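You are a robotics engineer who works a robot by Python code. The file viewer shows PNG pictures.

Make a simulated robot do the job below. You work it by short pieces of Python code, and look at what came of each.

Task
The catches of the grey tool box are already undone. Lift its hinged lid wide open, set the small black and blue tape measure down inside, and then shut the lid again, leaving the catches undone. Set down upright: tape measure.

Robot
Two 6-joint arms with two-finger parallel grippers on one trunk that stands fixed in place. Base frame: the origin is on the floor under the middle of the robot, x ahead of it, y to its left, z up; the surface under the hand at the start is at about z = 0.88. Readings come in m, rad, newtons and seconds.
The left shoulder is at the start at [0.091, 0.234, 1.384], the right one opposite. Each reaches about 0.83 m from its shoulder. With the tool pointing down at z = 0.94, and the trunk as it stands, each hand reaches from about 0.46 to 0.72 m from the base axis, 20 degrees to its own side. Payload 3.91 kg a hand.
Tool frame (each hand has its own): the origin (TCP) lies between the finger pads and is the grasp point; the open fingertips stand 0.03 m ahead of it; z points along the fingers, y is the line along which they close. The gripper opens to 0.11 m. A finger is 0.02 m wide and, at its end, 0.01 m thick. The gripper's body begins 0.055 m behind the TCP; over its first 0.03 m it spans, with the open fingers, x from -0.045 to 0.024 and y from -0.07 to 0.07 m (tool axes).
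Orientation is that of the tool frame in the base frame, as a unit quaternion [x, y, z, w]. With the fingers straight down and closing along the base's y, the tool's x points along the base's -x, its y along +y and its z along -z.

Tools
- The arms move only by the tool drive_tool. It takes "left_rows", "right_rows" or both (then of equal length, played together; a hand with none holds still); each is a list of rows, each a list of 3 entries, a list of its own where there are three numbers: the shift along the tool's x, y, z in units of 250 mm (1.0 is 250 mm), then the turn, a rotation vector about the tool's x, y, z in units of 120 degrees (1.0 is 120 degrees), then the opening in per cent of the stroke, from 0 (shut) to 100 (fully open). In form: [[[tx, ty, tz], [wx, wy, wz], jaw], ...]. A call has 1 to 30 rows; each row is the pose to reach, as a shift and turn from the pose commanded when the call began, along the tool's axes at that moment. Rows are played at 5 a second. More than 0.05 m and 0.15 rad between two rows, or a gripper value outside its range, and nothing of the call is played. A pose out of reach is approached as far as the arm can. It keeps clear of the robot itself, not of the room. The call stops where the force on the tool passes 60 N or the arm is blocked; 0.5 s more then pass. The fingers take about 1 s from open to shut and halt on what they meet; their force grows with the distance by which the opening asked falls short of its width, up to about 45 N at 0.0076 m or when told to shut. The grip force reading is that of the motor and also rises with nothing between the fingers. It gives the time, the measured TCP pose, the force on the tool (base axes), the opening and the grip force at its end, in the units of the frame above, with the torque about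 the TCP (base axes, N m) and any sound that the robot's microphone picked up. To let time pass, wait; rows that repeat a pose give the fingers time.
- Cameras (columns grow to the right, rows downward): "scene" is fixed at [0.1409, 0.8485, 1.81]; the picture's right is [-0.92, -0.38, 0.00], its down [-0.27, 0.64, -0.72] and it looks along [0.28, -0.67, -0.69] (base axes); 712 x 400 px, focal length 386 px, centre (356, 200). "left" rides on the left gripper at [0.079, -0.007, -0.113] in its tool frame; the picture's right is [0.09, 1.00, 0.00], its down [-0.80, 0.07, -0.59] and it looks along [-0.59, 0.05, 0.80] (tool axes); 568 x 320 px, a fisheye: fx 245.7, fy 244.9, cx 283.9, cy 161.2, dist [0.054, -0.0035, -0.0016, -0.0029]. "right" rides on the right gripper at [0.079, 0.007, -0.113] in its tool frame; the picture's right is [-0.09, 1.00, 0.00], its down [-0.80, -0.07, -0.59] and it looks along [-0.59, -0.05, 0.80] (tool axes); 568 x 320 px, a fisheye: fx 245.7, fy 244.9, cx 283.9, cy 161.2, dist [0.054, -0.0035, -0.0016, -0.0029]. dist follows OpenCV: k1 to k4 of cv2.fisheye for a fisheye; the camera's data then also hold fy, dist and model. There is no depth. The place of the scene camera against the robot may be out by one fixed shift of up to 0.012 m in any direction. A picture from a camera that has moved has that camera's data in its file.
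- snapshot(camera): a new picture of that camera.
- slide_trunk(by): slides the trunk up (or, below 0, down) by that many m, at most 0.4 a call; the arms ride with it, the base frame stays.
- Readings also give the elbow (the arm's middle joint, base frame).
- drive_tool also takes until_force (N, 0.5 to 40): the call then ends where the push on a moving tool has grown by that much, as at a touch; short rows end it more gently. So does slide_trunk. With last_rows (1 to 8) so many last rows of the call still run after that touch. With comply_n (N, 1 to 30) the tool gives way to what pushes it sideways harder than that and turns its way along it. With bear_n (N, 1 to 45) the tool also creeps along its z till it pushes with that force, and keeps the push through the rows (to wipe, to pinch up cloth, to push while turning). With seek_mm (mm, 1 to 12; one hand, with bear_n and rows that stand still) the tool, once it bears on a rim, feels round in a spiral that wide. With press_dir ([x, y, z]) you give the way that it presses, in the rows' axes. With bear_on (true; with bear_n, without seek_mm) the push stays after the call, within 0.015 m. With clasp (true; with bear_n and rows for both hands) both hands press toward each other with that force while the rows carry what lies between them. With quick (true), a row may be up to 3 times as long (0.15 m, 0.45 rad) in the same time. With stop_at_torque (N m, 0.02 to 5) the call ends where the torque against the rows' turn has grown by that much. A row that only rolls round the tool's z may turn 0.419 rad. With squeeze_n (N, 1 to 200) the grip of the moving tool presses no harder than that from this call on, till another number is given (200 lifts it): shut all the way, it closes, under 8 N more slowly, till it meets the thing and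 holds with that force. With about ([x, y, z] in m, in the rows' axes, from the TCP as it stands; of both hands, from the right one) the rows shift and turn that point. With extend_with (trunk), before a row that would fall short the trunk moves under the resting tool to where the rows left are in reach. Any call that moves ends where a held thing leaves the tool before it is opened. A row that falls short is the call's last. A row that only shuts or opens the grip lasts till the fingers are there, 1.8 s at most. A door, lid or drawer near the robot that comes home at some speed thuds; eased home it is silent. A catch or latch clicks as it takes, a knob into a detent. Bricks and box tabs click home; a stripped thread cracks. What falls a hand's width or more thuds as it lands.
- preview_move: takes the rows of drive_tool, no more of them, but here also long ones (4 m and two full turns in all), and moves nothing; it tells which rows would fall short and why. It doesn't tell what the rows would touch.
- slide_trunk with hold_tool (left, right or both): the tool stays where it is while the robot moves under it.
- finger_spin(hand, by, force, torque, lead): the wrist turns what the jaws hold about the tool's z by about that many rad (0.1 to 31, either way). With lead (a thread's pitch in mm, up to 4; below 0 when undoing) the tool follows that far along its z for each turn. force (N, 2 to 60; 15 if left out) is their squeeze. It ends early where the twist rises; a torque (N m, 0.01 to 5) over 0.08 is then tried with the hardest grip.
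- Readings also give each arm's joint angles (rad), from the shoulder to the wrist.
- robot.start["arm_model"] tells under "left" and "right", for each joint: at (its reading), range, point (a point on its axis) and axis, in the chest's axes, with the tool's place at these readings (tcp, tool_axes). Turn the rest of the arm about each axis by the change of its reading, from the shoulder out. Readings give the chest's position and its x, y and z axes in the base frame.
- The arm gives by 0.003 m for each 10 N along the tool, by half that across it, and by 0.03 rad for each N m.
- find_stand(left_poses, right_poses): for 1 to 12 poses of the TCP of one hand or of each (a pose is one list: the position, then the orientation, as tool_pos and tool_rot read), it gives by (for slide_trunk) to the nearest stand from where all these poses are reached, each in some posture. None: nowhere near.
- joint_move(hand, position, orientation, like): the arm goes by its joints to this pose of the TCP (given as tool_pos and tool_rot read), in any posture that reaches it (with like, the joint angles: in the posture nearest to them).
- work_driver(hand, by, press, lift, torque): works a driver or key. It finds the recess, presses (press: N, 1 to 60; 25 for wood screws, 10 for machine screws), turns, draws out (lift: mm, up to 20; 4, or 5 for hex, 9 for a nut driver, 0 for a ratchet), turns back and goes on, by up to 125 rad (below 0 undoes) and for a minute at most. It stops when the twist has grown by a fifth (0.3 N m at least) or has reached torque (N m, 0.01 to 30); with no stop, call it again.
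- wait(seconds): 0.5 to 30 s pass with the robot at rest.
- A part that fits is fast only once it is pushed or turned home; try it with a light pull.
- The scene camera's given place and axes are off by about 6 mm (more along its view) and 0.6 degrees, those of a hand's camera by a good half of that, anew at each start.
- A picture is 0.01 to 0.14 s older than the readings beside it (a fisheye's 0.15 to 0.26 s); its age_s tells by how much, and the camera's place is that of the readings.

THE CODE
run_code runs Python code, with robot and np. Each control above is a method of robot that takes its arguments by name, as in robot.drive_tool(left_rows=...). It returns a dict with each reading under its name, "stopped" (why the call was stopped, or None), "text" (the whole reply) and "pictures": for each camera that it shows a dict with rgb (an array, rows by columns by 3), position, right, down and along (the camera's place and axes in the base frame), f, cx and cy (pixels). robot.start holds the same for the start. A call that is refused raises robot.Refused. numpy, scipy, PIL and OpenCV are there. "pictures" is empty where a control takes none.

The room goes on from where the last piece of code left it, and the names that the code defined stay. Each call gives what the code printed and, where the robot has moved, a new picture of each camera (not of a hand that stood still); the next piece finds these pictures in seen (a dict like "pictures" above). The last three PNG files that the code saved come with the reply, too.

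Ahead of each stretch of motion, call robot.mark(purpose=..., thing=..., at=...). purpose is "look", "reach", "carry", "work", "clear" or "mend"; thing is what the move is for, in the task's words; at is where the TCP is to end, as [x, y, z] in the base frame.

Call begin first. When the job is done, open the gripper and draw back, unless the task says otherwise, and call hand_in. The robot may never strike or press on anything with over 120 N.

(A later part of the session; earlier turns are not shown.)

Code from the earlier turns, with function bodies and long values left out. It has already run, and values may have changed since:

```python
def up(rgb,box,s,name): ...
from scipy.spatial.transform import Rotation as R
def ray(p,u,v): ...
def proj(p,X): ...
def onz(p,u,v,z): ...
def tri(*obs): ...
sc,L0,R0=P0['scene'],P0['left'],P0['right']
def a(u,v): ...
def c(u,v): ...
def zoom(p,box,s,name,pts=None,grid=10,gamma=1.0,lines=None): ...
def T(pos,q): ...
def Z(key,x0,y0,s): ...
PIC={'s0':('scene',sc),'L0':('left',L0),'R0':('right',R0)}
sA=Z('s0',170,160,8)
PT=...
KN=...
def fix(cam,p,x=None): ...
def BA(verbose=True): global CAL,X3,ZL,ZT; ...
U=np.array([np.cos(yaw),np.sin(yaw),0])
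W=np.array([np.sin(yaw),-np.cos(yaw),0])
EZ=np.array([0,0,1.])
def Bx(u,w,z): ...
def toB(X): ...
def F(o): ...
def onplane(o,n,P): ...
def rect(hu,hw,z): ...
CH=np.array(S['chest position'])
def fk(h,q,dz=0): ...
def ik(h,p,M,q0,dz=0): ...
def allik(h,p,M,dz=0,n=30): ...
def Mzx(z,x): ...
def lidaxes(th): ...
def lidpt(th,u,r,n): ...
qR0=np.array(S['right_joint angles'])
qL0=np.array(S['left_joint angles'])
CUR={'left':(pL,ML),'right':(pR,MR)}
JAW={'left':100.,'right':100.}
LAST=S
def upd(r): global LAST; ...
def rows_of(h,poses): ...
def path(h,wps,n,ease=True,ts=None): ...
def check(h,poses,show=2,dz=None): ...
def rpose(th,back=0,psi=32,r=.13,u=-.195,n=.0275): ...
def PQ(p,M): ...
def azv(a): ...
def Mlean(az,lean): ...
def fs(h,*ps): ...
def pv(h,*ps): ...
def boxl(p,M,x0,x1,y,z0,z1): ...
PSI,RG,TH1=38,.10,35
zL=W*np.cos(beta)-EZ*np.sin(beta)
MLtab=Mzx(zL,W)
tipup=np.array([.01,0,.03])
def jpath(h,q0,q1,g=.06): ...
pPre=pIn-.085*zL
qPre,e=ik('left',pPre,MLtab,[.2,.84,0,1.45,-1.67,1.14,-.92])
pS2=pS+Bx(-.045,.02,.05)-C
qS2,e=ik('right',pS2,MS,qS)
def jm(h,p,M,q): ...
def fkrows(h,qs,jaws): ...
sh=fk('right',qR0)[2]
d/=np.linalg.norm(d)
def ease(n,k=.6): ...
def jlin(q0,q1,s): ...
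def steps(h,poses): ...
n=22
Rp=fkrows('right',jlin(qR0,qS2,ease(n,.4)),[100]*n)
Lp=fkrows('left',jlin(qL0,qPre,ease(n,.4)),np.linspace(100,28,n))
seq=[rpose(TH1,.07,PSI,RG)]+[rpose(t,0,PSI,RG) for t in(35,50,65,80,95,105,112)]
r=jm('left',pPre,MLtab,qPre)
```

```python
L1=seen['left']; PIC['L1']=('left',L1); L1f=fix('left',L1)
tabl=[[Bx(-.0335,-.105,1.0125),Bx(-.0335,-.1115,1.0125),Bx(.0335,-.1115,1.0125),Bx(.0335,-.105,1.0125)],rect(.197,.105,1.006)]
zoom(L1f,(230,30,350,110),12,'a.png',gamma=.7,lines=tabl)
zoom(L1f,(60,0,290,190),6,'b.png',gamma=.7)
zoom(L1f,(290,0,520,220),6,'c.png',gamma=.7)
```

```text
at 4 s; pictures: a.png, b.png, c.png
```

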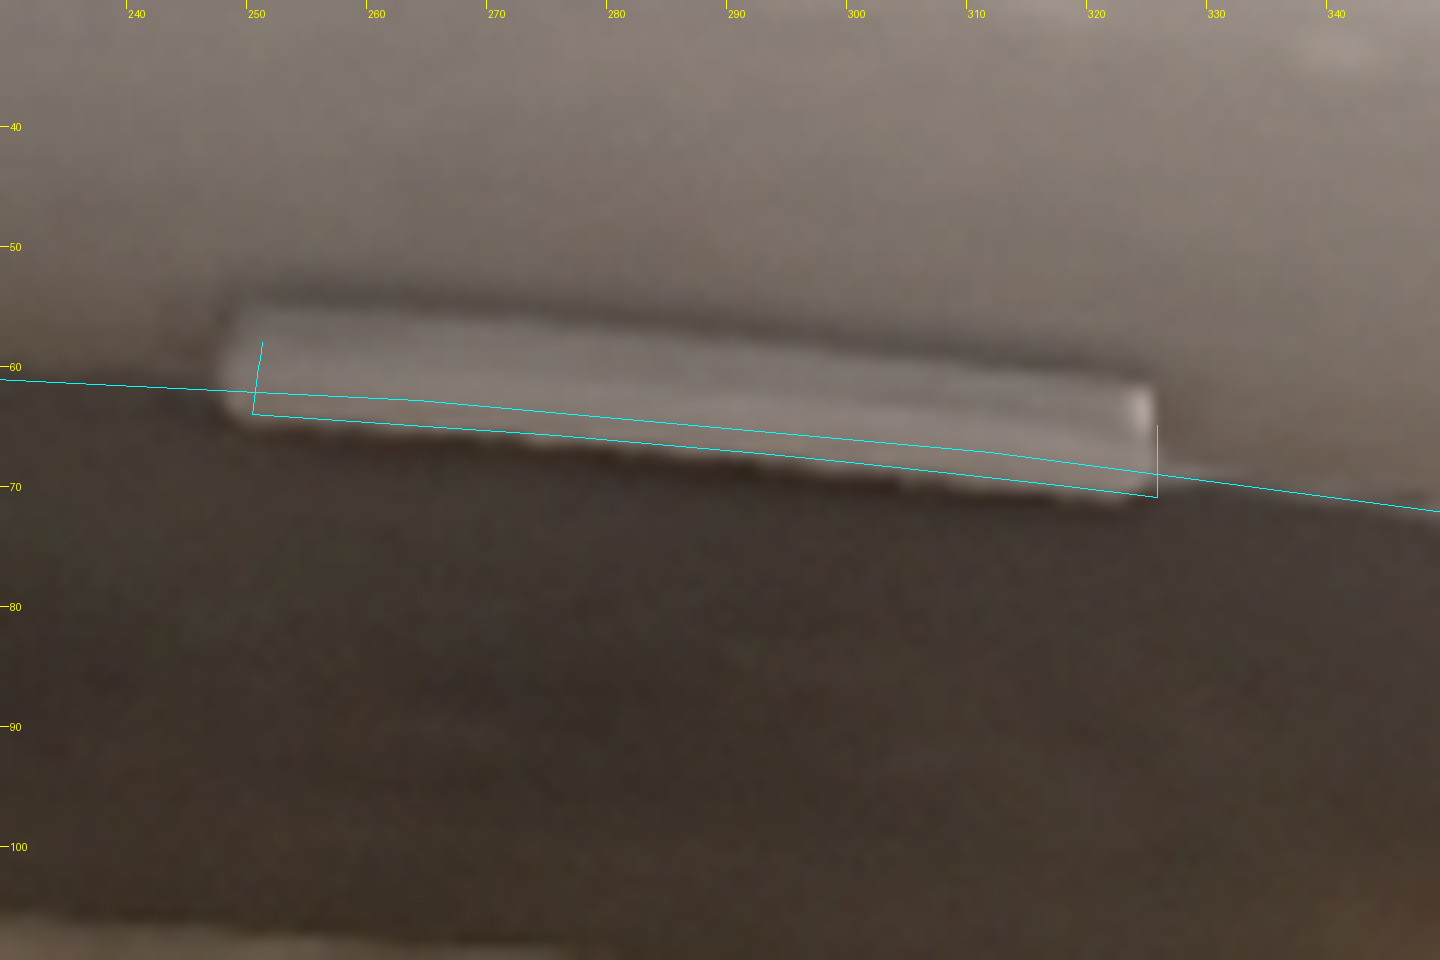

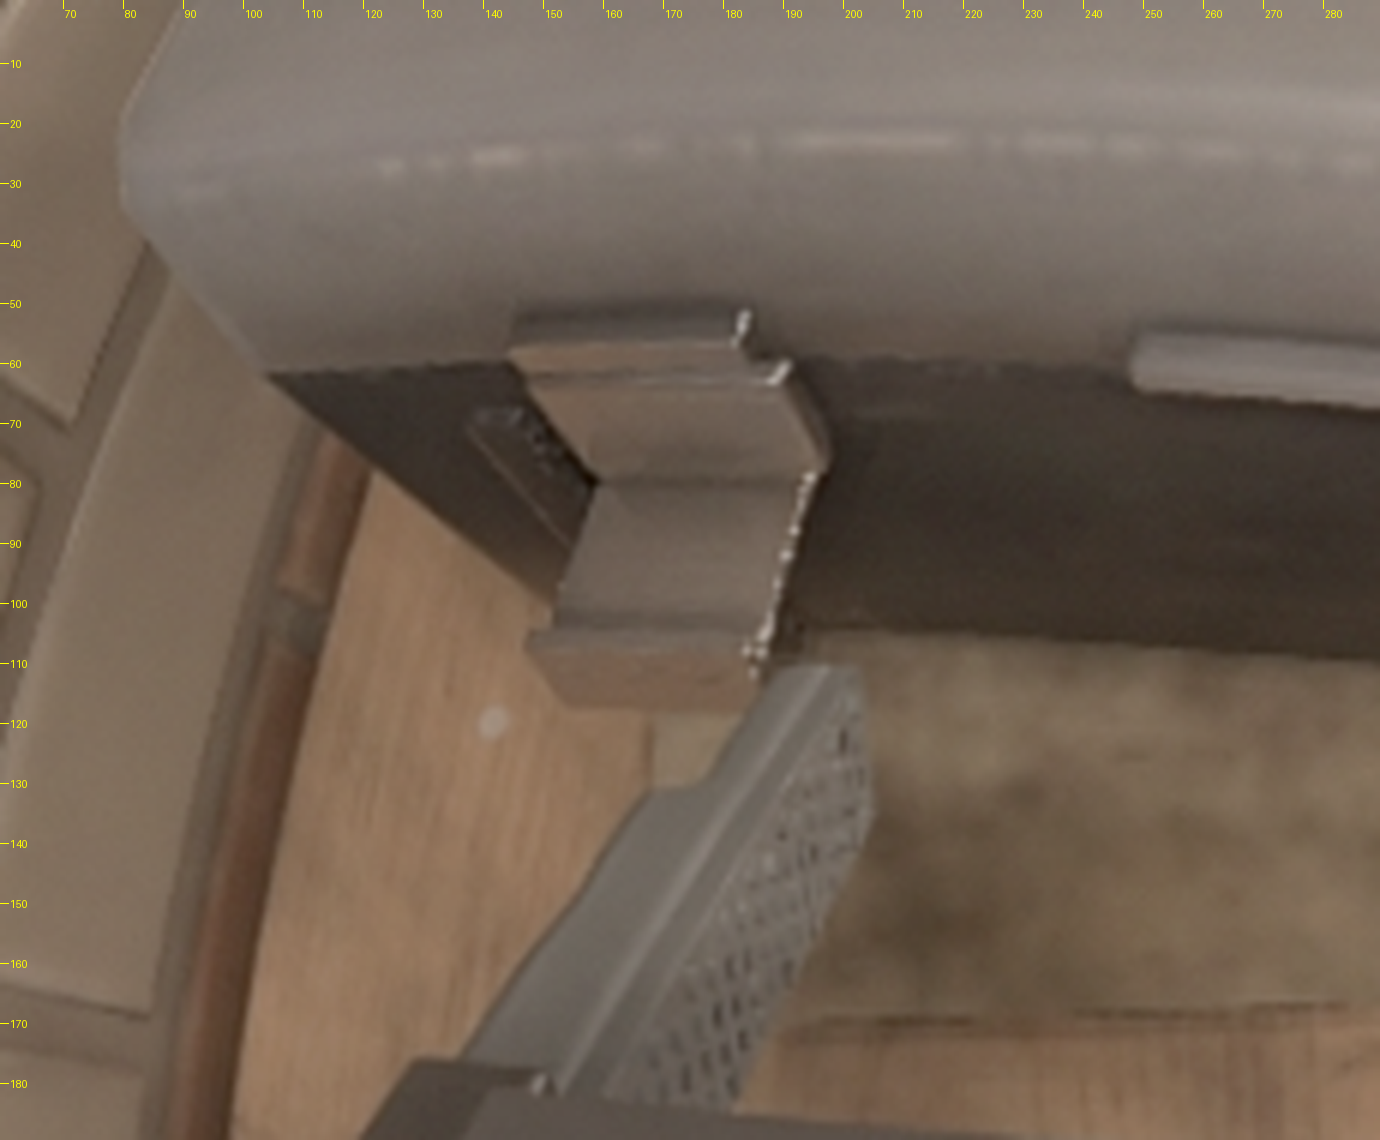

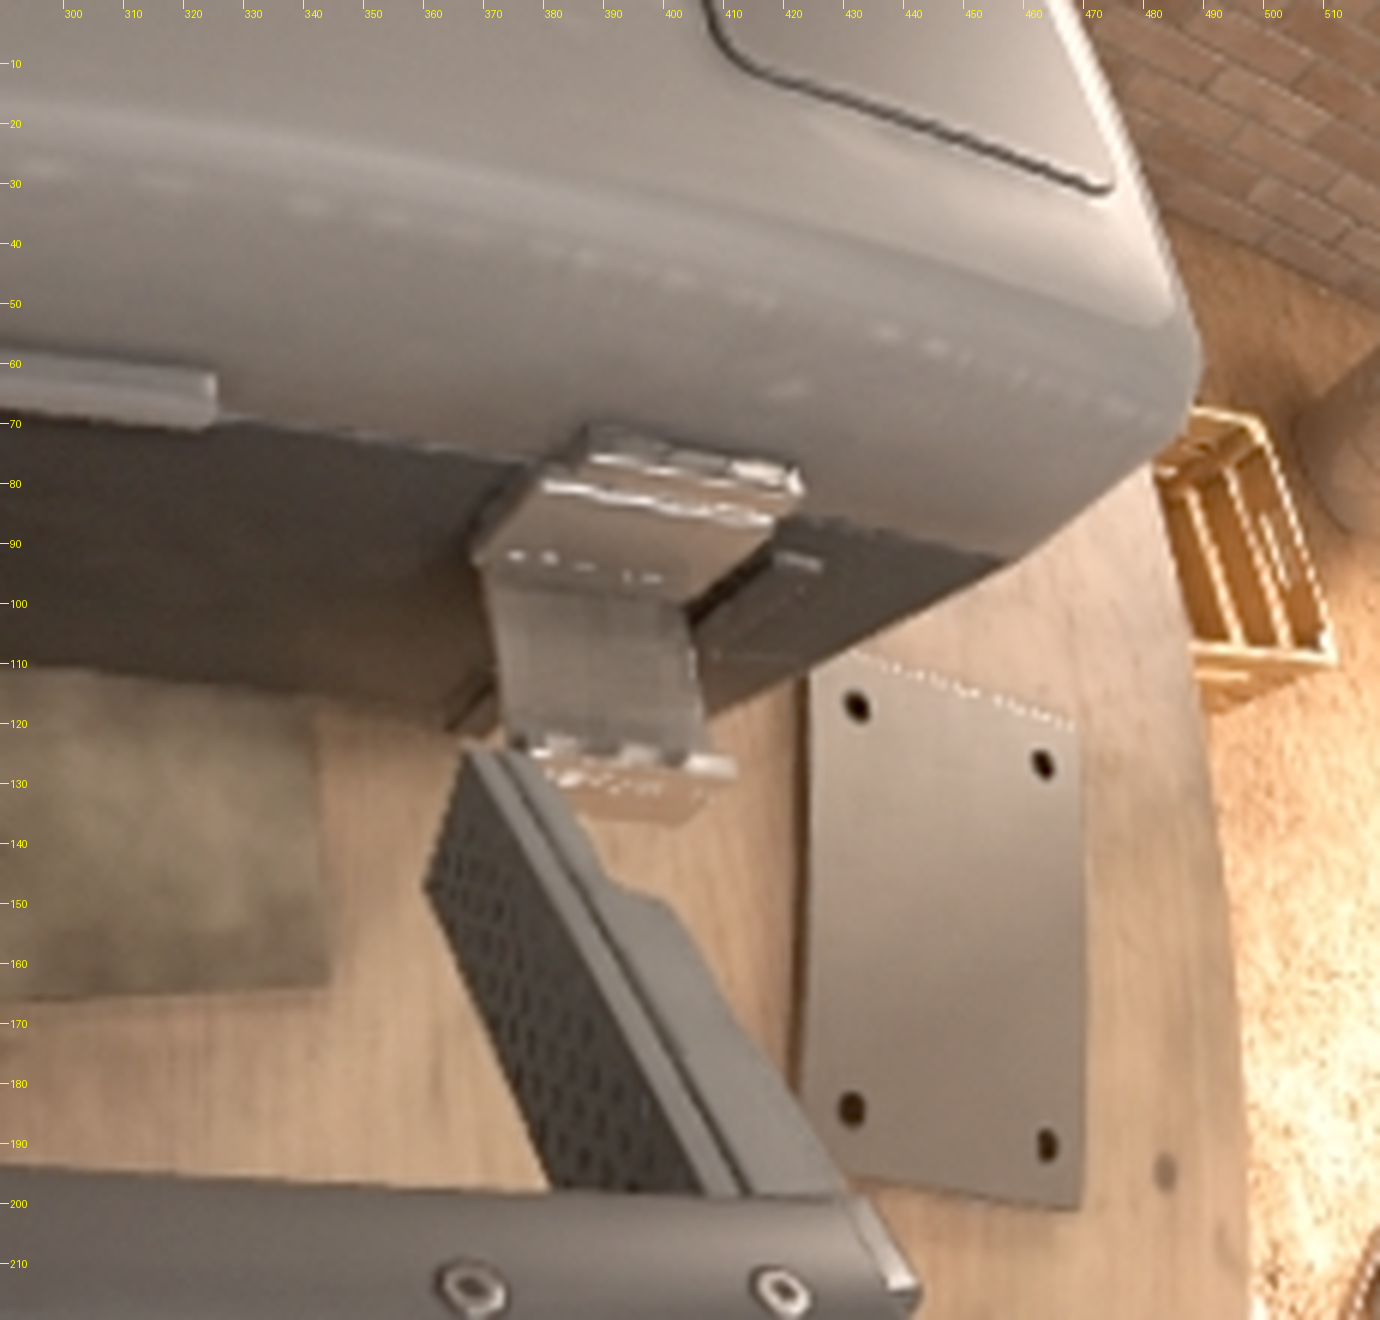

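```python
l1a=Z('L1',230,30,12); l1b=Z('L1',60,0,6); l1c=Z('L1',290,0,6)
PT['h1'][2].append(l1c(1043,764)); PT['h2'][2].append(l1c(1047,1146)); PT['h3'][2].append(l1c(852,1109)); PT['h4'][2].append(l1c(857,706))
PT['spot'][2].append(l1c(1165,1172)); PT['sh1'][2].append(l1c(331,987))
PT['w6']=('t',0,[l1b(492,722),sA(265,1174)])
p1,M1=CUR['left']
KN+=[(p1+M1@[.01,-.055,.03],l1b(857,668)),(p1+M1@[-.01,-.055,.03],l1b(875,815)),(p1+M1@[.01,.055,.03],l1c(465,748)),(p1+M1@[-.01,.055,.03],l1c(423,885))]
BA()
print('centre',(X3['pn_bi']+X3['pf_fi']+X3['pn_fi']+X3['pf_bi'])/4, np.degrees(np.arctan2(*(X3['pf_fo']-X3['pn_fo'])[[1,0]])),np.degrees(np.arctan2(*(X3['pf_bi']-X3['pn_bi'])[[1,0]])))
def edge(o1,o2):
    # crossing, in the w-z plane, of two rays that meet the same edge along u
    A=[];b_=[]
    for o in(o1,o2):
        oo,d=ray(*F(o)); P=toB(oo)[1:]; D=np.array([d@W,d[2]]); nn=np.array([-D[1],D[0]])/np.linalg.norm(D); A.append(nn); b_.append(nn@P)
    return np.linalg.solve(A,b_)
print('seam',edge(l1a(100,372),sA(600,780)),edge(l1c(400,440),sA(950,672)))
print('tab outer low',edge(l1a(700,465),sA(785,725)),'tab root',edge(l1a(700,335),sA(780,700)))
print('bottom',[toB(onz(*F(o),ZT)) for o in(l1b(1000,632),l1c(100,675))])
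for z in(1.006,1.01,1.014): print(z,[toB(onz(*F(o),z)) for o in(l1a(700,465),l1a(700,335),l1a(100,372),l1a(222,400),l1a(1155,450))])
```

```text
h1 [0.4098 0.125  0.8853] [-0.2  0.2 -0.2 -0.   0.1 -0. ]
h2 [0.3415 0.2095 0.8858] [-0.   0.1 -0.3 -0.3 -0.3 -0. ]
h3 [0.3944 0.2519 0.8857] [ 0.1  0.3 -0.1 -0.2 -0.2 -0.1]
h4 [0.463  0.1679 0.8855] [-0.   0.3 -0.  -0.2 -0.  -0.2]
r1 [ 0.5861 -0.0454  0.8852] [0.1 0.  0.  0.1]
r2 [0.51   0.0318 0.8853] [-0.   0.3 -0.2  0.1]
rc [ 0.5854 -0.0641  0.8855] [ 0.5  0.2  0.  -0.1  0.   0.5]
spot [0.2972 0.1741 0.8809] [-0.4 -0.2 -0.   0.4  0.7  0.3]
w1 [0.3969 0.3838 0.8821] [ 0.  -0.3  0.3 -0. ]
w2 [0.4709 0.4081 0.882 ] [ 0.1 -0.3  0.4 -0. ]
w3 [ 0.5951 -0.124   0.8821] [-0.4 -0.2 -0.  -0.3]
w4 [ 0.785  -0.1562  0.8822] [-0.3 -0.2 -0.1 -0.2]
w5 [ 0.8259 -0.2677  0.8821] [ 0.2 -0.2  0.2  0. ]
sh1 [0.5071 0.3354 0.8834] [-0.   0.1 -0.4  0.  -0.1  0.1]
sh2 [0.6527 0.522  0.8832] [0.2 0.1 0.  0.4]
bh [0.3755 0.4118 0.8939] [ 0.1  0.1 -0.   0.1]
can [0.3167 0.5148 0.9997] [-0.1 -0.1  0.  -0.1]
btn [0.2218 0.4208 0.9414] [ 0.1  0.  -0.   0.1]
pn_bi [0.6649 0.165  1.0616] [ 0.2  0.1  0.1 -0.  -0.1  0.7]
pn_fi [0.5728 0.2571 1.062 ] [-0.2 -0.1 -0.4 -0.3  0.5  0.1]
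pn_bo [0.608  0.1104 1.0618] [ 0.3 -0.1  0.1  0.1]
pn_fo [0.5172 0.2008 1.0621] [-0.4 -0.  -0.1 -0.4]
pf_bi [0.8073 0.308  1.0615] [ 0.4 -0.1  0.3  0.3]
pf_fi [0.7156 0.3993 1.0616] [ 0.3 -0.   0.2  0.2]
pf_fo [0.7719 0.4557 1.0621] [-0.2 -0.  -0.2 -0.2]
m1 [0.7337 0.2316 1.0616] [ 0.2 -0.2  0.2  0.1]
m2 [0.6902 0.3871 1.0622] [-0.   0.2 -0.1  0. ]
m3 [0.7716 0.3691 1.0622] [-0.   0.2 -0.2  0. ]
m4 [0.8072 0.3451 1.0623] [-0.1  0.2 -0.2 -0.1]
w6 [0.7439 0.5116 0.8823] [ 0.1  0.1 -0.1 -0.1]
known [-0.7 -0.3]
known [-0.5  0.1]
known [-0.4 -0.1]
known [ 0.1 -0. ]
known [-0.2 -0.4]
known [-0.1  0. ]
known [ 0.7 -0. ]
known [ 0.9 -0.7]
known [0.3 0.5]
known [-0.1 -1. ]
known [-0.3  0.4]
{'scene': array([-0.0094,  0.0032,  0.0062, -0.0035, -0.0084, -0.0044]), 'left': array([ 0.0017, -0.0022, -0.0029, -0.011 , -0.0037, -0.003 ]), 'right': array([ 0.0012,  0.001 ,  0.005 , -0.0034,  0.0017,  0.0007])} ZT 0.8822440812120237 ZL 1.0619094604970785 sd [0.0025 0.0024] 19.623713697144282
centre [0.6901 0.2823 1.0617] 45.02503008995066 45.10547619094989
seam [-0.0917  0.9893] [-0.0986  0.9988]
tab outer low [-0.111   1.0117] tab root [-0.0967  1.0077]
bottom [array([ 0.0762, -0.0951,  0.8822]), array([-0.0355, -0.0969,  0.8822])]
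1.006 [array([-0.0006, -0.1074,  1.006 ]), array([ 0.    , -0.0954,  1.006 ]), array([ 0.0451, -0.1027,  1.006 ]), array([ 0.0356, -0.1047,  1.006 ]), array([-0.0353, -0.1016,  1.006 ])]
1.01 [array([-0.0005, -0.1099,  1.01  ]), array([ 0.0002, -0.0982,  1.01  ]), array([ 0.0444, -0.1053,  1.01  ]), array([ 0.035 , -0.1073,  1.01  ]), array([-0.0344, -0.1042,  1.01  ])]
1.014 [array([-0.0003, -0.1124,  1.014 ]), array([ 0.0004, -0.101 ,  1.014 ]), array([ 0.0436, -0.108 ,  1.014 ]), array([ 0.0344, -0.1099,  1.014 ]), array([-0.0335, -0.1069,  1.014 ])]
at 4 s; pictures: none, as the robot has not moved
```

```python
C=np.array([.6901,.2823,0])
def drive(L=None,Rr=None,show=True,**kw):
    a_={}
    if L is not None: a_['left_rows']=rows_of('left',L)
    if Rr is not None: a_['right_rows']=rows_of('right',Rr)
    r=upd(robot.drive_tool(**a_,**kw))
    if L is not None: JAW['left']=L[-1][2]
    if Rr is not None: JAW['right']=Rr[-1][2]
    if show: rep(r)
    return r
def rep(r):
    print('t',r.get('time_s'),'stopped:',r['stopped'],'chest',r.get('chest position'))
    for h in('left','right'):
        if h+'_tool_pos' in r: print(h,'B',toB(r[h+'_tool_pos']),'F(u,w,z)',np.round([np.dot(r[h+'_ft_force'],e) for e in(U,W,EZ)],1),'T',np.round([np.dot(r[h+'_wrist_torque'],e) for e in(U,W,EZ)],2),'gap',r[h+'_finger_gap'],'grip',r[h+'_gripper_force'],'q',r[h+'_joint angles'])
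    for l in r['text'].split('\n'):
        if not l.startswith(('left_','right_','time_s','chest','trunk')): print('  ',l)
def prev(L=None,Rr=None):
    a_={}
    if L is not None: a_['left_rows']=rows_of('left',L)
    if Rr is not None: a_['right_rows']=rows_of('right',Rr)
    s=robot.preview_move(**a_)['text']; print(s); return s.startswith('every row')
pIn=Bx(0,-.106,.994)-MLtab@tipup
n=22
qR=np.array(LAST['right_joint angles'])
Rp=fkrows('right',jlin(qR,qS2,ease(n,.4)),np.linspace(100,90,n))
Lp=path('left',[(pIn-.03*zL,MLtab,28)],n)
Lp=[(p,M,max(28,100-72*(i+1)/12)) for i,(p,M,j) in enumerate(Lp)]
print(steps('right',Rp),steps('left',Lp))
if prev(Lp,Rp):
    robot.mark(purpose='reach',thing='lid of the tool box',at=list(map(float,pS2)))
    r=drive(Lp,Rp)
```

```text
[0.025 0.116] [0.003 0.   ]
every row is in reach
t 9.4 stopped: None chest [0.0041, 0.0028, 1.382]
left B [-0.0002 -0.1582  1.0272] F(u,w,z) [-0.1  0.4  0.2] T [ 0.04 -0.01  0.  ] gap 0.0309 grip 0.0 q [0.264, 0.726, 0.0, 1.389, -1.772, 1.14, -0.953]
right B [-0.3021  0.0969  1.11  ] F(u,w,z) [-0.   0.1 -0.7] T [-0.02  0.02  0.02] gap 0.0993 grip 0.0 q [0.337, -0.066, 0.0, 1.271, 1.895, -1.267, 0.405]
   left joints allow a turn about the tool's z of: [1.92, -3.84]
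   right joints allow a turn about the tool's z of: [2.443, -3.316]
at 9 s; pictures: scene, right, left
```

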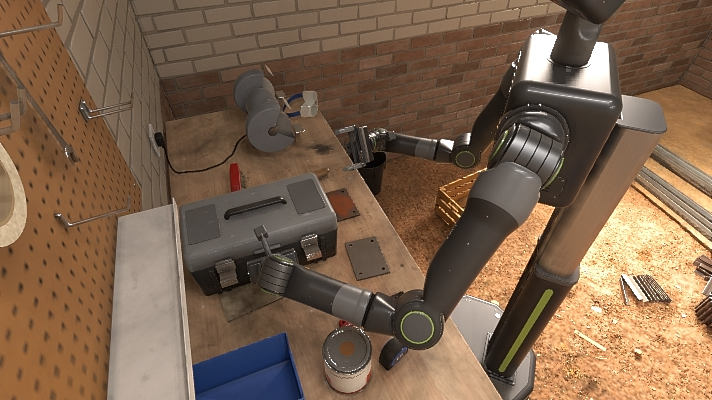

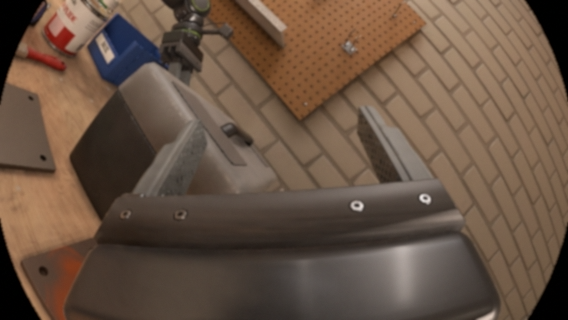

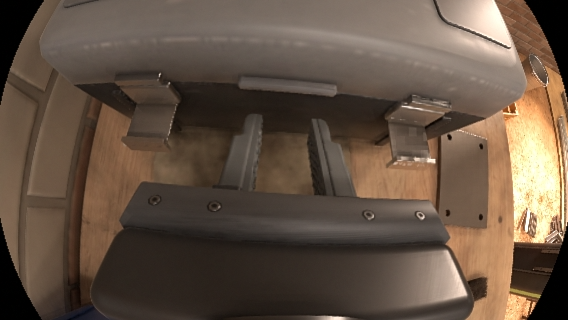

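```python
L2=seen['left']; R1=seen['right']; PIC['L2']=('left',L2); PIC['R1']=('right',R1); L2f=fix('left',L2); R1f=fix('right',R1)
tabl=[[Bx(-.035,-.103,1.017),Bx(-.035,-.111,1.017),Bx(.035,-.111,1.017),Bx(.035,-.103,1.017)],[Bx(-.035,-.111,1.0115),Bx(.035,-.111,1.0115)],rect(.197,.103,1.006)]
p2,M2=CUR['left']
zoom(L2f,(225,60,355,150),11,'a.png',gamma=.7,lines=tabl,pts=[p2+M2@np.array([x,y,.03]) for x in(-.01,.01) for y in(-.0155,.0155,-.0255,.0255)])
zoom(R1f,(50,40,300,230),6,'b.png',gamma=.6,lines=[rect(.197,.103,1.006)[3:],rect(.197,.103,1.006)[:2]],pts=[Bx(-.197,-.1,ZT),Bx(-.18,-.065,ZL),Bx(-.18,.065,ZL),X3['h1'],X3['h4'],X3['r2']])
zoom(R1f,(0,0,300,320),4,'c.png',gamma=.6,pts=[X3['h1'],X3['h4'],X3['h3'],X3['r2'],X3['bh']])
```

```text
at 9 s; pictures: a.png, b.png, c.png
```

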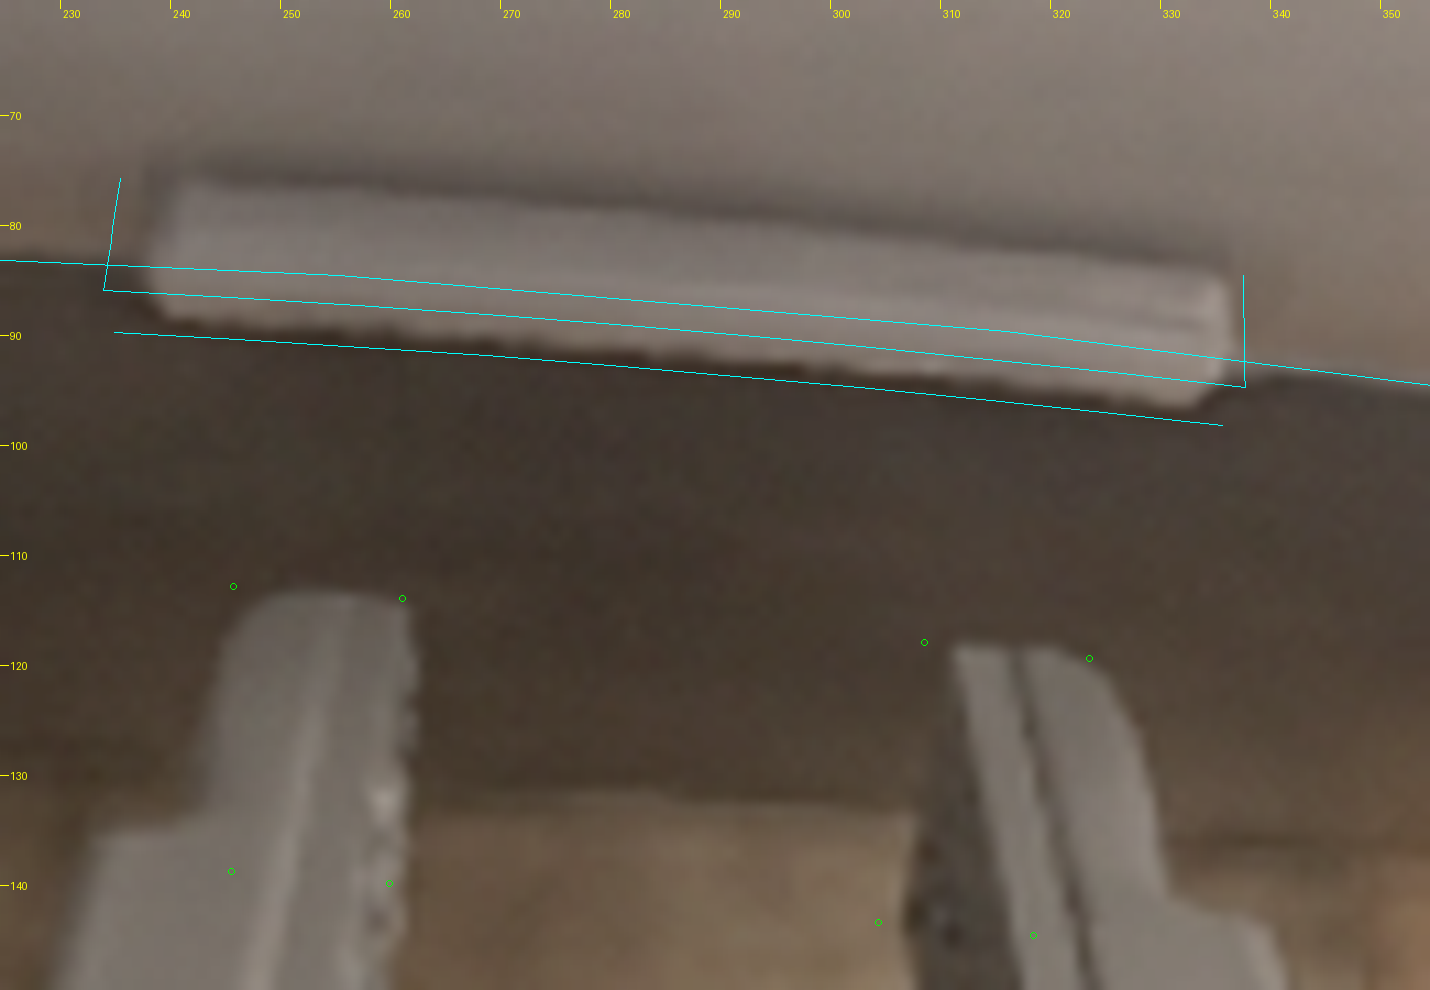

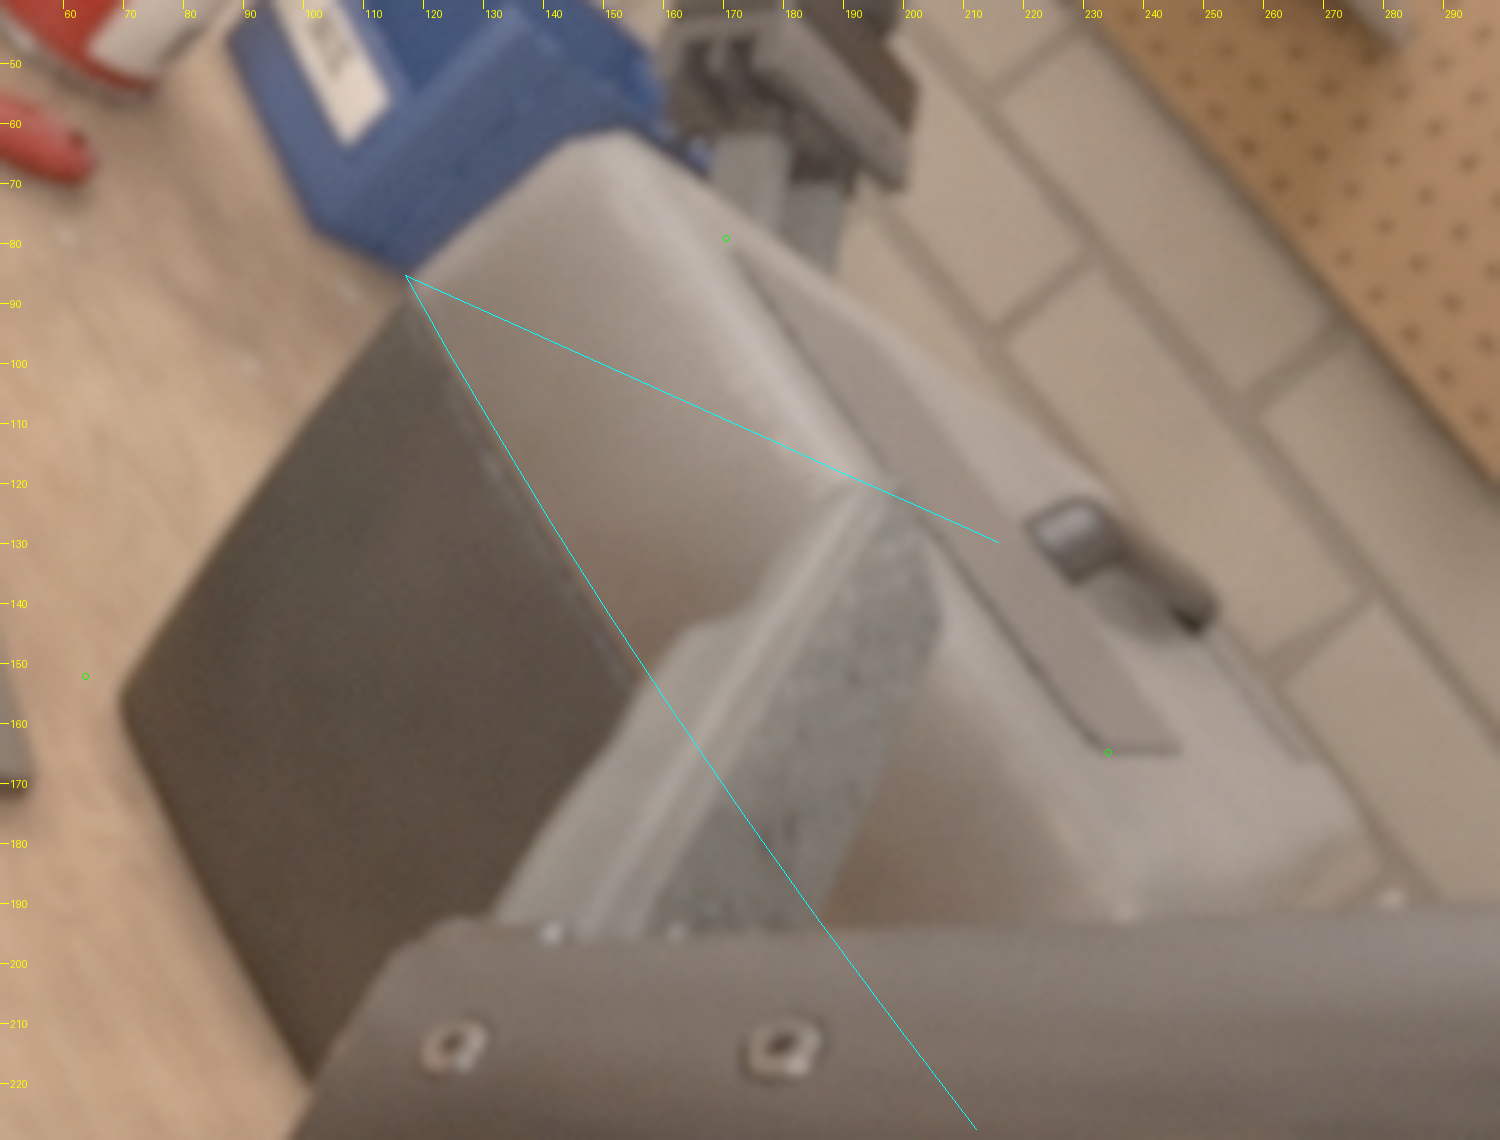

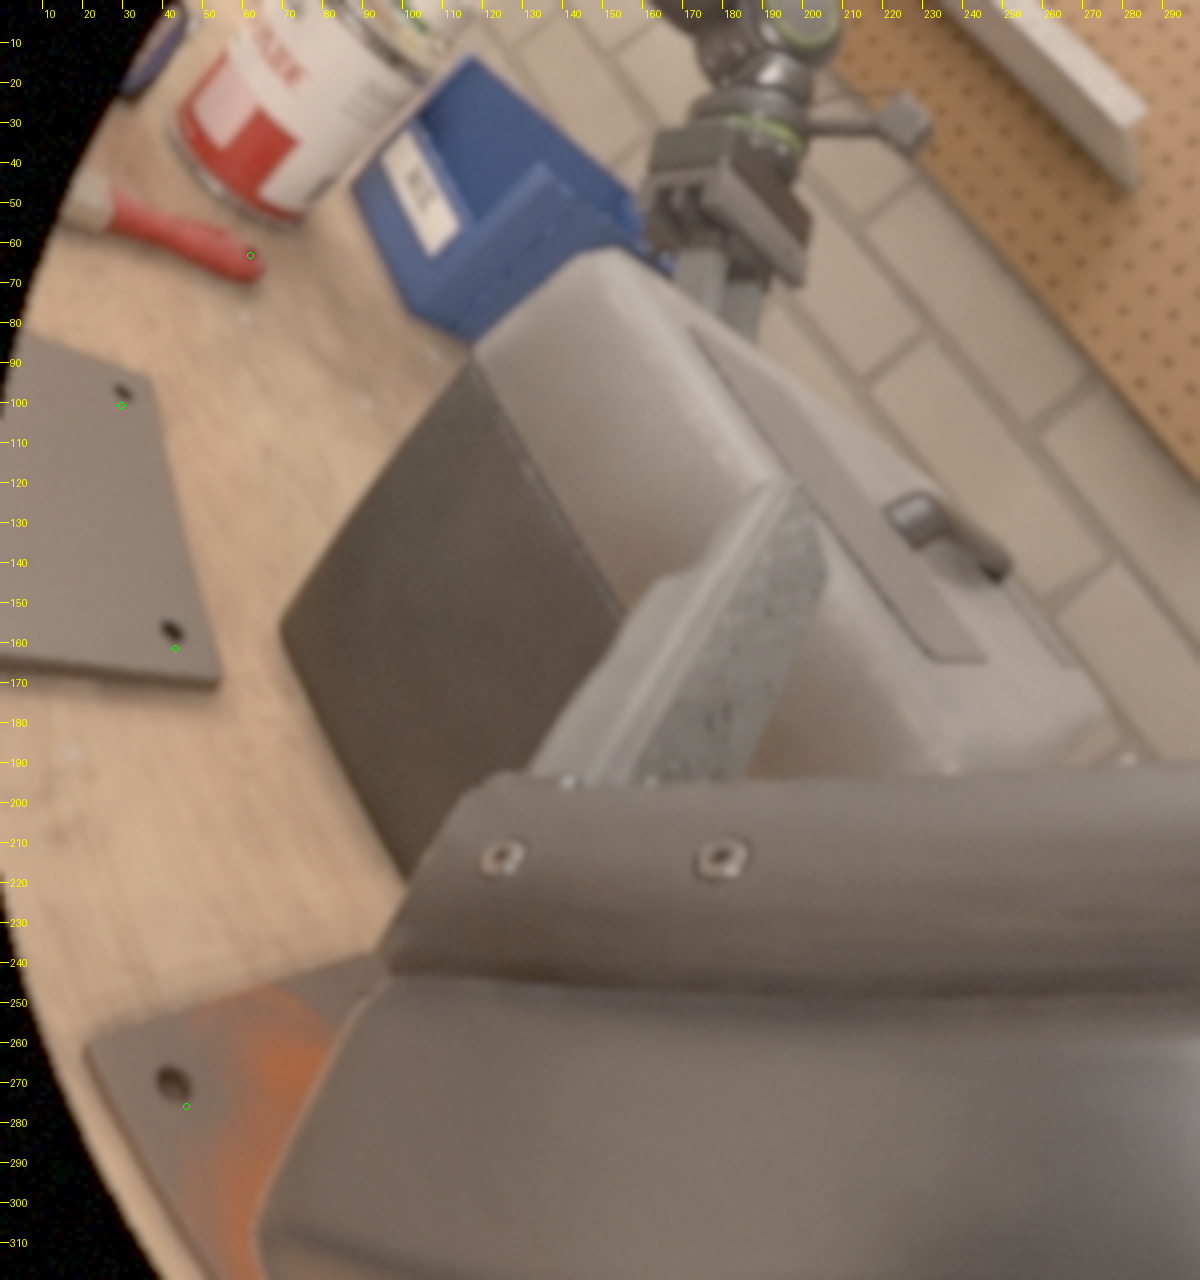

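```python
r1b=Z('R1',50,40,6); r1c=Z('R1',0,0,4); l2a=Z('L2',225,60,11)
PT['h4'][2].append(r1c(172,631)); PT['h3'][2].append(r1c(122,393)); PT['r2'][2].append(r1c(173,1083)); PT['w1'][2].append(r1c(246,318)); PT['w2'][2].append(r1c(367,405))
PT['pn_bo'][2].append(r1b(1104,754)); PT['pn_bi'][2].append(r1b(1186,752))
def dark(p,u,v,r=3):
    g=p['rgb'].astype(float).mean(2); u0,v0=int(round(u)),int(round(v)); w_=g[v0-r:v0+r+1,u0-r:u0+r+1]; w_=np.clip(np.percentile(w_,60)-w_,0,None)**2
    yy,xx=np.mgrid[v0-r:v0+r+1,u0-r:u0+r+1]; return float((w_*xx).sum()/w_.sum()),float((w_*yy).sum()/w_.sum())
for n_ in('h1','h2','h3','h4'):
    q=proj(L2f,X3[n_]); d=dark(L2,*q); print(n_,q,d); PT[n_][2].append(('L2',*d))
KN+=[(p2+M2@[.01,-.0155,.03],l2a(410,598)),(p2+M2@[.01,.0155,.03],l2a(950,647))]
p3,M3=CUR['right']; KN+=[(p3+M3@[.01,-.0497,.03],r1b(905,483)),(p3+M3@[-.01,-.0497,.03],r1b(943,630))]
BA(False)
print('centre',(X3['pn_bi']+X3['pf_fi']+X3['pn_fi']+X3['pf_bi'])/4)
print('tab far root',[(toB(X),e) for X,e in[tri(F(l1a(238,303)),F(l2a(172,177)),F(sA(678,733)))]])
print('tab near root',[(toB(X),e) for X,e in[tri(F(l1a(1153,385)),F(l2a(1228,277)),F(sA(880,670)))]])
print('tab far outer',[(toB(X),e) for X,e in[tri(F(l1a(228,422)),F(l2a(155,315)),F(sA(683,757)))]])
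print('tab near outer',[(toB(X),e) for X,e in[tri(F(l1a(1140,500)),F(l2a(1205,407)),F(sA(884,693)))]])
for u in(-.193,-.197,-.2): print('seam at end',u,[toB(onplane(o,U,Bx(u,0,0))) for o in(r1b(440,360),r1b(635,670))])
print('front silhouette at u=-.185',[toB(onplane(o,U,Bx(-.185,0,0))) for o in(r1b(415,283),r1b(560,150),r1b(395,320),r1b(125,685))])
print('bottom near edge',[toB(onz(*F(o),ZT)) for o in(r1b(130,740),r1b(300,1065))])
print('front wall at seam from L2',[toB(onz(*F(l2a(60,258)),z)) for z in(1.0,1.003,1.006)])
```

```text
h1 [480.4746 146.2967] (480.8150316222683, 146.12168264668063)
h2 [479.7113 217.2973] (480.319417193776, 216.7529345740948)
h3 [446.4031 212.8564] (447.42476677603133, 212.63152223082344)
h4 [448.37  136.693] (449.0314655005095, 136.70068375252237)
{'scene': array([-0.0099,  0.0031,  0.0071, -0.0036, -0.0083, -0.003 ]), 'left': array([ 0.0009, -0.0024, -0.0037, -0.0132, -0.0017,  0.0001]), 'right': array([ 0.0031,  0.0025,  0.0079,  0.0005, -0.0003,  0.0012])} ZT 0.8847879466942004 ZL 1.0621001430644472 sd [0.0013 0.0009] 33.45581158190933
centre [0.6906 0.2822 1.0619]
tab far root [(array([ 0.0334, -0.1   ,  1.0119]), [0.0007, 0.0005, 0.0007])]
tab near root [(array([-0.034 , -0.1026,  1.0156]), [0.0003, 0.0003, 0.0002])]
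tab far outer [(array([ 0.0336, -0.1089,  1.0096]), [0.0004, 0.0004, 0.0002])]
tab near outer [(array([-0.033 , -0.1115,  1.0141]), [0.0003, 0.0003, 0.0001])]
seam at end -0.193 [array([-0.193 , -0.0808,  1.0035]), array([-0.193 ,  0.0004,  1.0044])]
seam at end -0.197 [array([-0.197 , -0.0776,  1.0053]), array([-0.197 ,  0.0022,  1.0062])]
seam at end -0.2 [array([-0.2   , -0.0752,  1.0067]), array([-0.2   ,  0.0035,  1.0076])]
front silhouette at u=-.185 [array([-0.185 , -0.107 ,  1.0036]), array([-0.185 , -0.1046,  1.0463]), array([-0.185 , -0.1039,  0.9953]), array([-0.185 , -0.0956,  0.8847])]
bottom near edge [array([-0.1915, -0.0792,  0.8848]), array([-0.1917,  0.0072,  0.8848])]
front wall at seam from L2 [array([ 0.0421, -0.0994,  1.    ]), array([ 0.0415, -0.1011,  1.003 ]), array([ 0.0409, -0.1027,  1.006 ])]
at 9 s; pictures: none, as the robot has not moved
```

```python
C=np.array([.6906,.2822,0]); HW,HZ=.107,1.005
def lpose(th,d):
    tip=lidpt(th,0,HW+.103,0)+d*zL
    return tip-MLtab@tipup,MLtab
pIn=Bx(0,-.1045,.997)-MLtab@tipup
p0=CUR['left'][0]
Lp=[(p0+(pIn-p0)*t,MLtab,28) for t in(.25,.55,.85,1)]
Lp+=[(Bx(0,-.1043,z)-MLtab@tipup,MLtab,28) for z in(1.002,1.008)]
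Lp+=[(*lpose(th,d),28) for th,d in((2.2,-.001),(4,0),(6,.002))]
for p,M,j in Lp: print(toB(p+M@tipup))
if prev(Lp):
    robot.mark(purpose='work',thing='lid of the tool box',at=list(map(float,lpose(TH1,.015)[0])))
    r=drive(Lp)
```

```text
[-0.0004 -0.1233  1.0102]
[-0.0002 -0.1158  1.0049]
[-0.0001 -0.1083  0.9996]
[-0.     -0.1045  0.997 ]
[-0.     -0.1043  1.002 ]
[-0.     -0.1043  1.008 ]
[ 0.     -0.1036  1.0137]
[ 0.     -0.1025  1.0196]
[ 0.     -0.1004  1.0256]
every row is in reach
t 11.7 stopped: None chest [0.0051, 0.0039, 1.3813]
left B [ 0.0031 -0.1302  1.0362] F(u,w,z) [ 1.1 -4.7 -2.2] T [0.11 0.03 0.05] gap 0.0309 grip 0.0 q [0.332, 0.677, 0.0, 1.381, -1.859, 1.178, -0.897]
right B [-0.3022  0.0963  1.11  ] F(u,w,z) [-0.2 -0.5  0.6] T [ 0.   -0.03  0.03] gap 0.0993 grip 0.1 q [0.337, -0.065, 0.0, 1.269, 1.897, -1.267, 0.405]
   left joints allow a turn about the tool's z of: [2.094, -3.84]
at 12 s; pictures: scene, left
```

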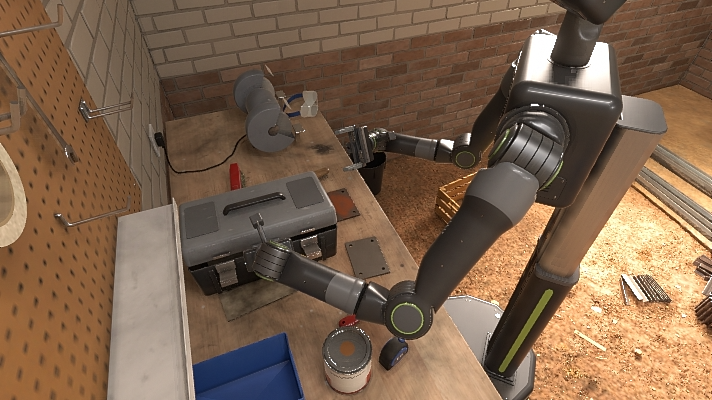

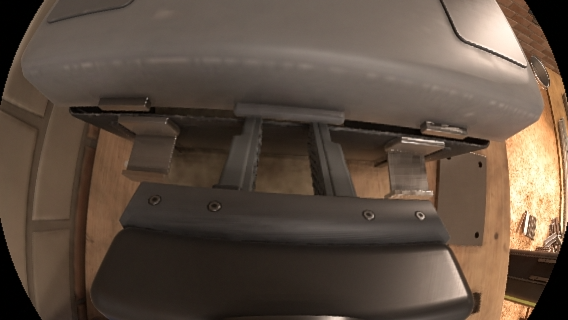

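```python
L3=seen['left']; L3f=fix('left',L3); p,M=CUR['left']
def lidrect(th,n=0,hu=.197,r0=.004,r1=.21): return [lidpt(th,-hu,r0,n),lidpt(th,-hu,r1,n),lidpt(th,hu,r1,n),lidpt(th,hu,r0,n)]
zoom(L3f,(210,80,370,170),9,'a.png',gamma=.6,pts=[p+M@np.array([x,y,.03]) for x in(.01,) for y in(-.0155,.0155,-.0255,.0255)],lines=[[lidpt(5,-.035,.21,0),lidpt(5,.035,.21,0)],[lidpt(5,-.035,.217,.006),lidpt(5,.035,.217,.006)]])
R2=robot.snapshot(camera='right')['pictures']['right']; R2f=fix('right',R2)
zoom(R2f,(50,30,300,220),6,'b.png',gamma=.6,lines=[lidrect(5)[:2],lidrect(0)[:2]])
d=np.abs(seen['scene']['rgb'].astype(int)-sc['rgb']).mean(2)
zoom(np.dstack([np.clip(d*4,0,255)]*3).astype(np.uint8),(170,160,350,310),6,'c.png')
```

```text
at 12 s; pictures: a.png, b.png, c.png
```

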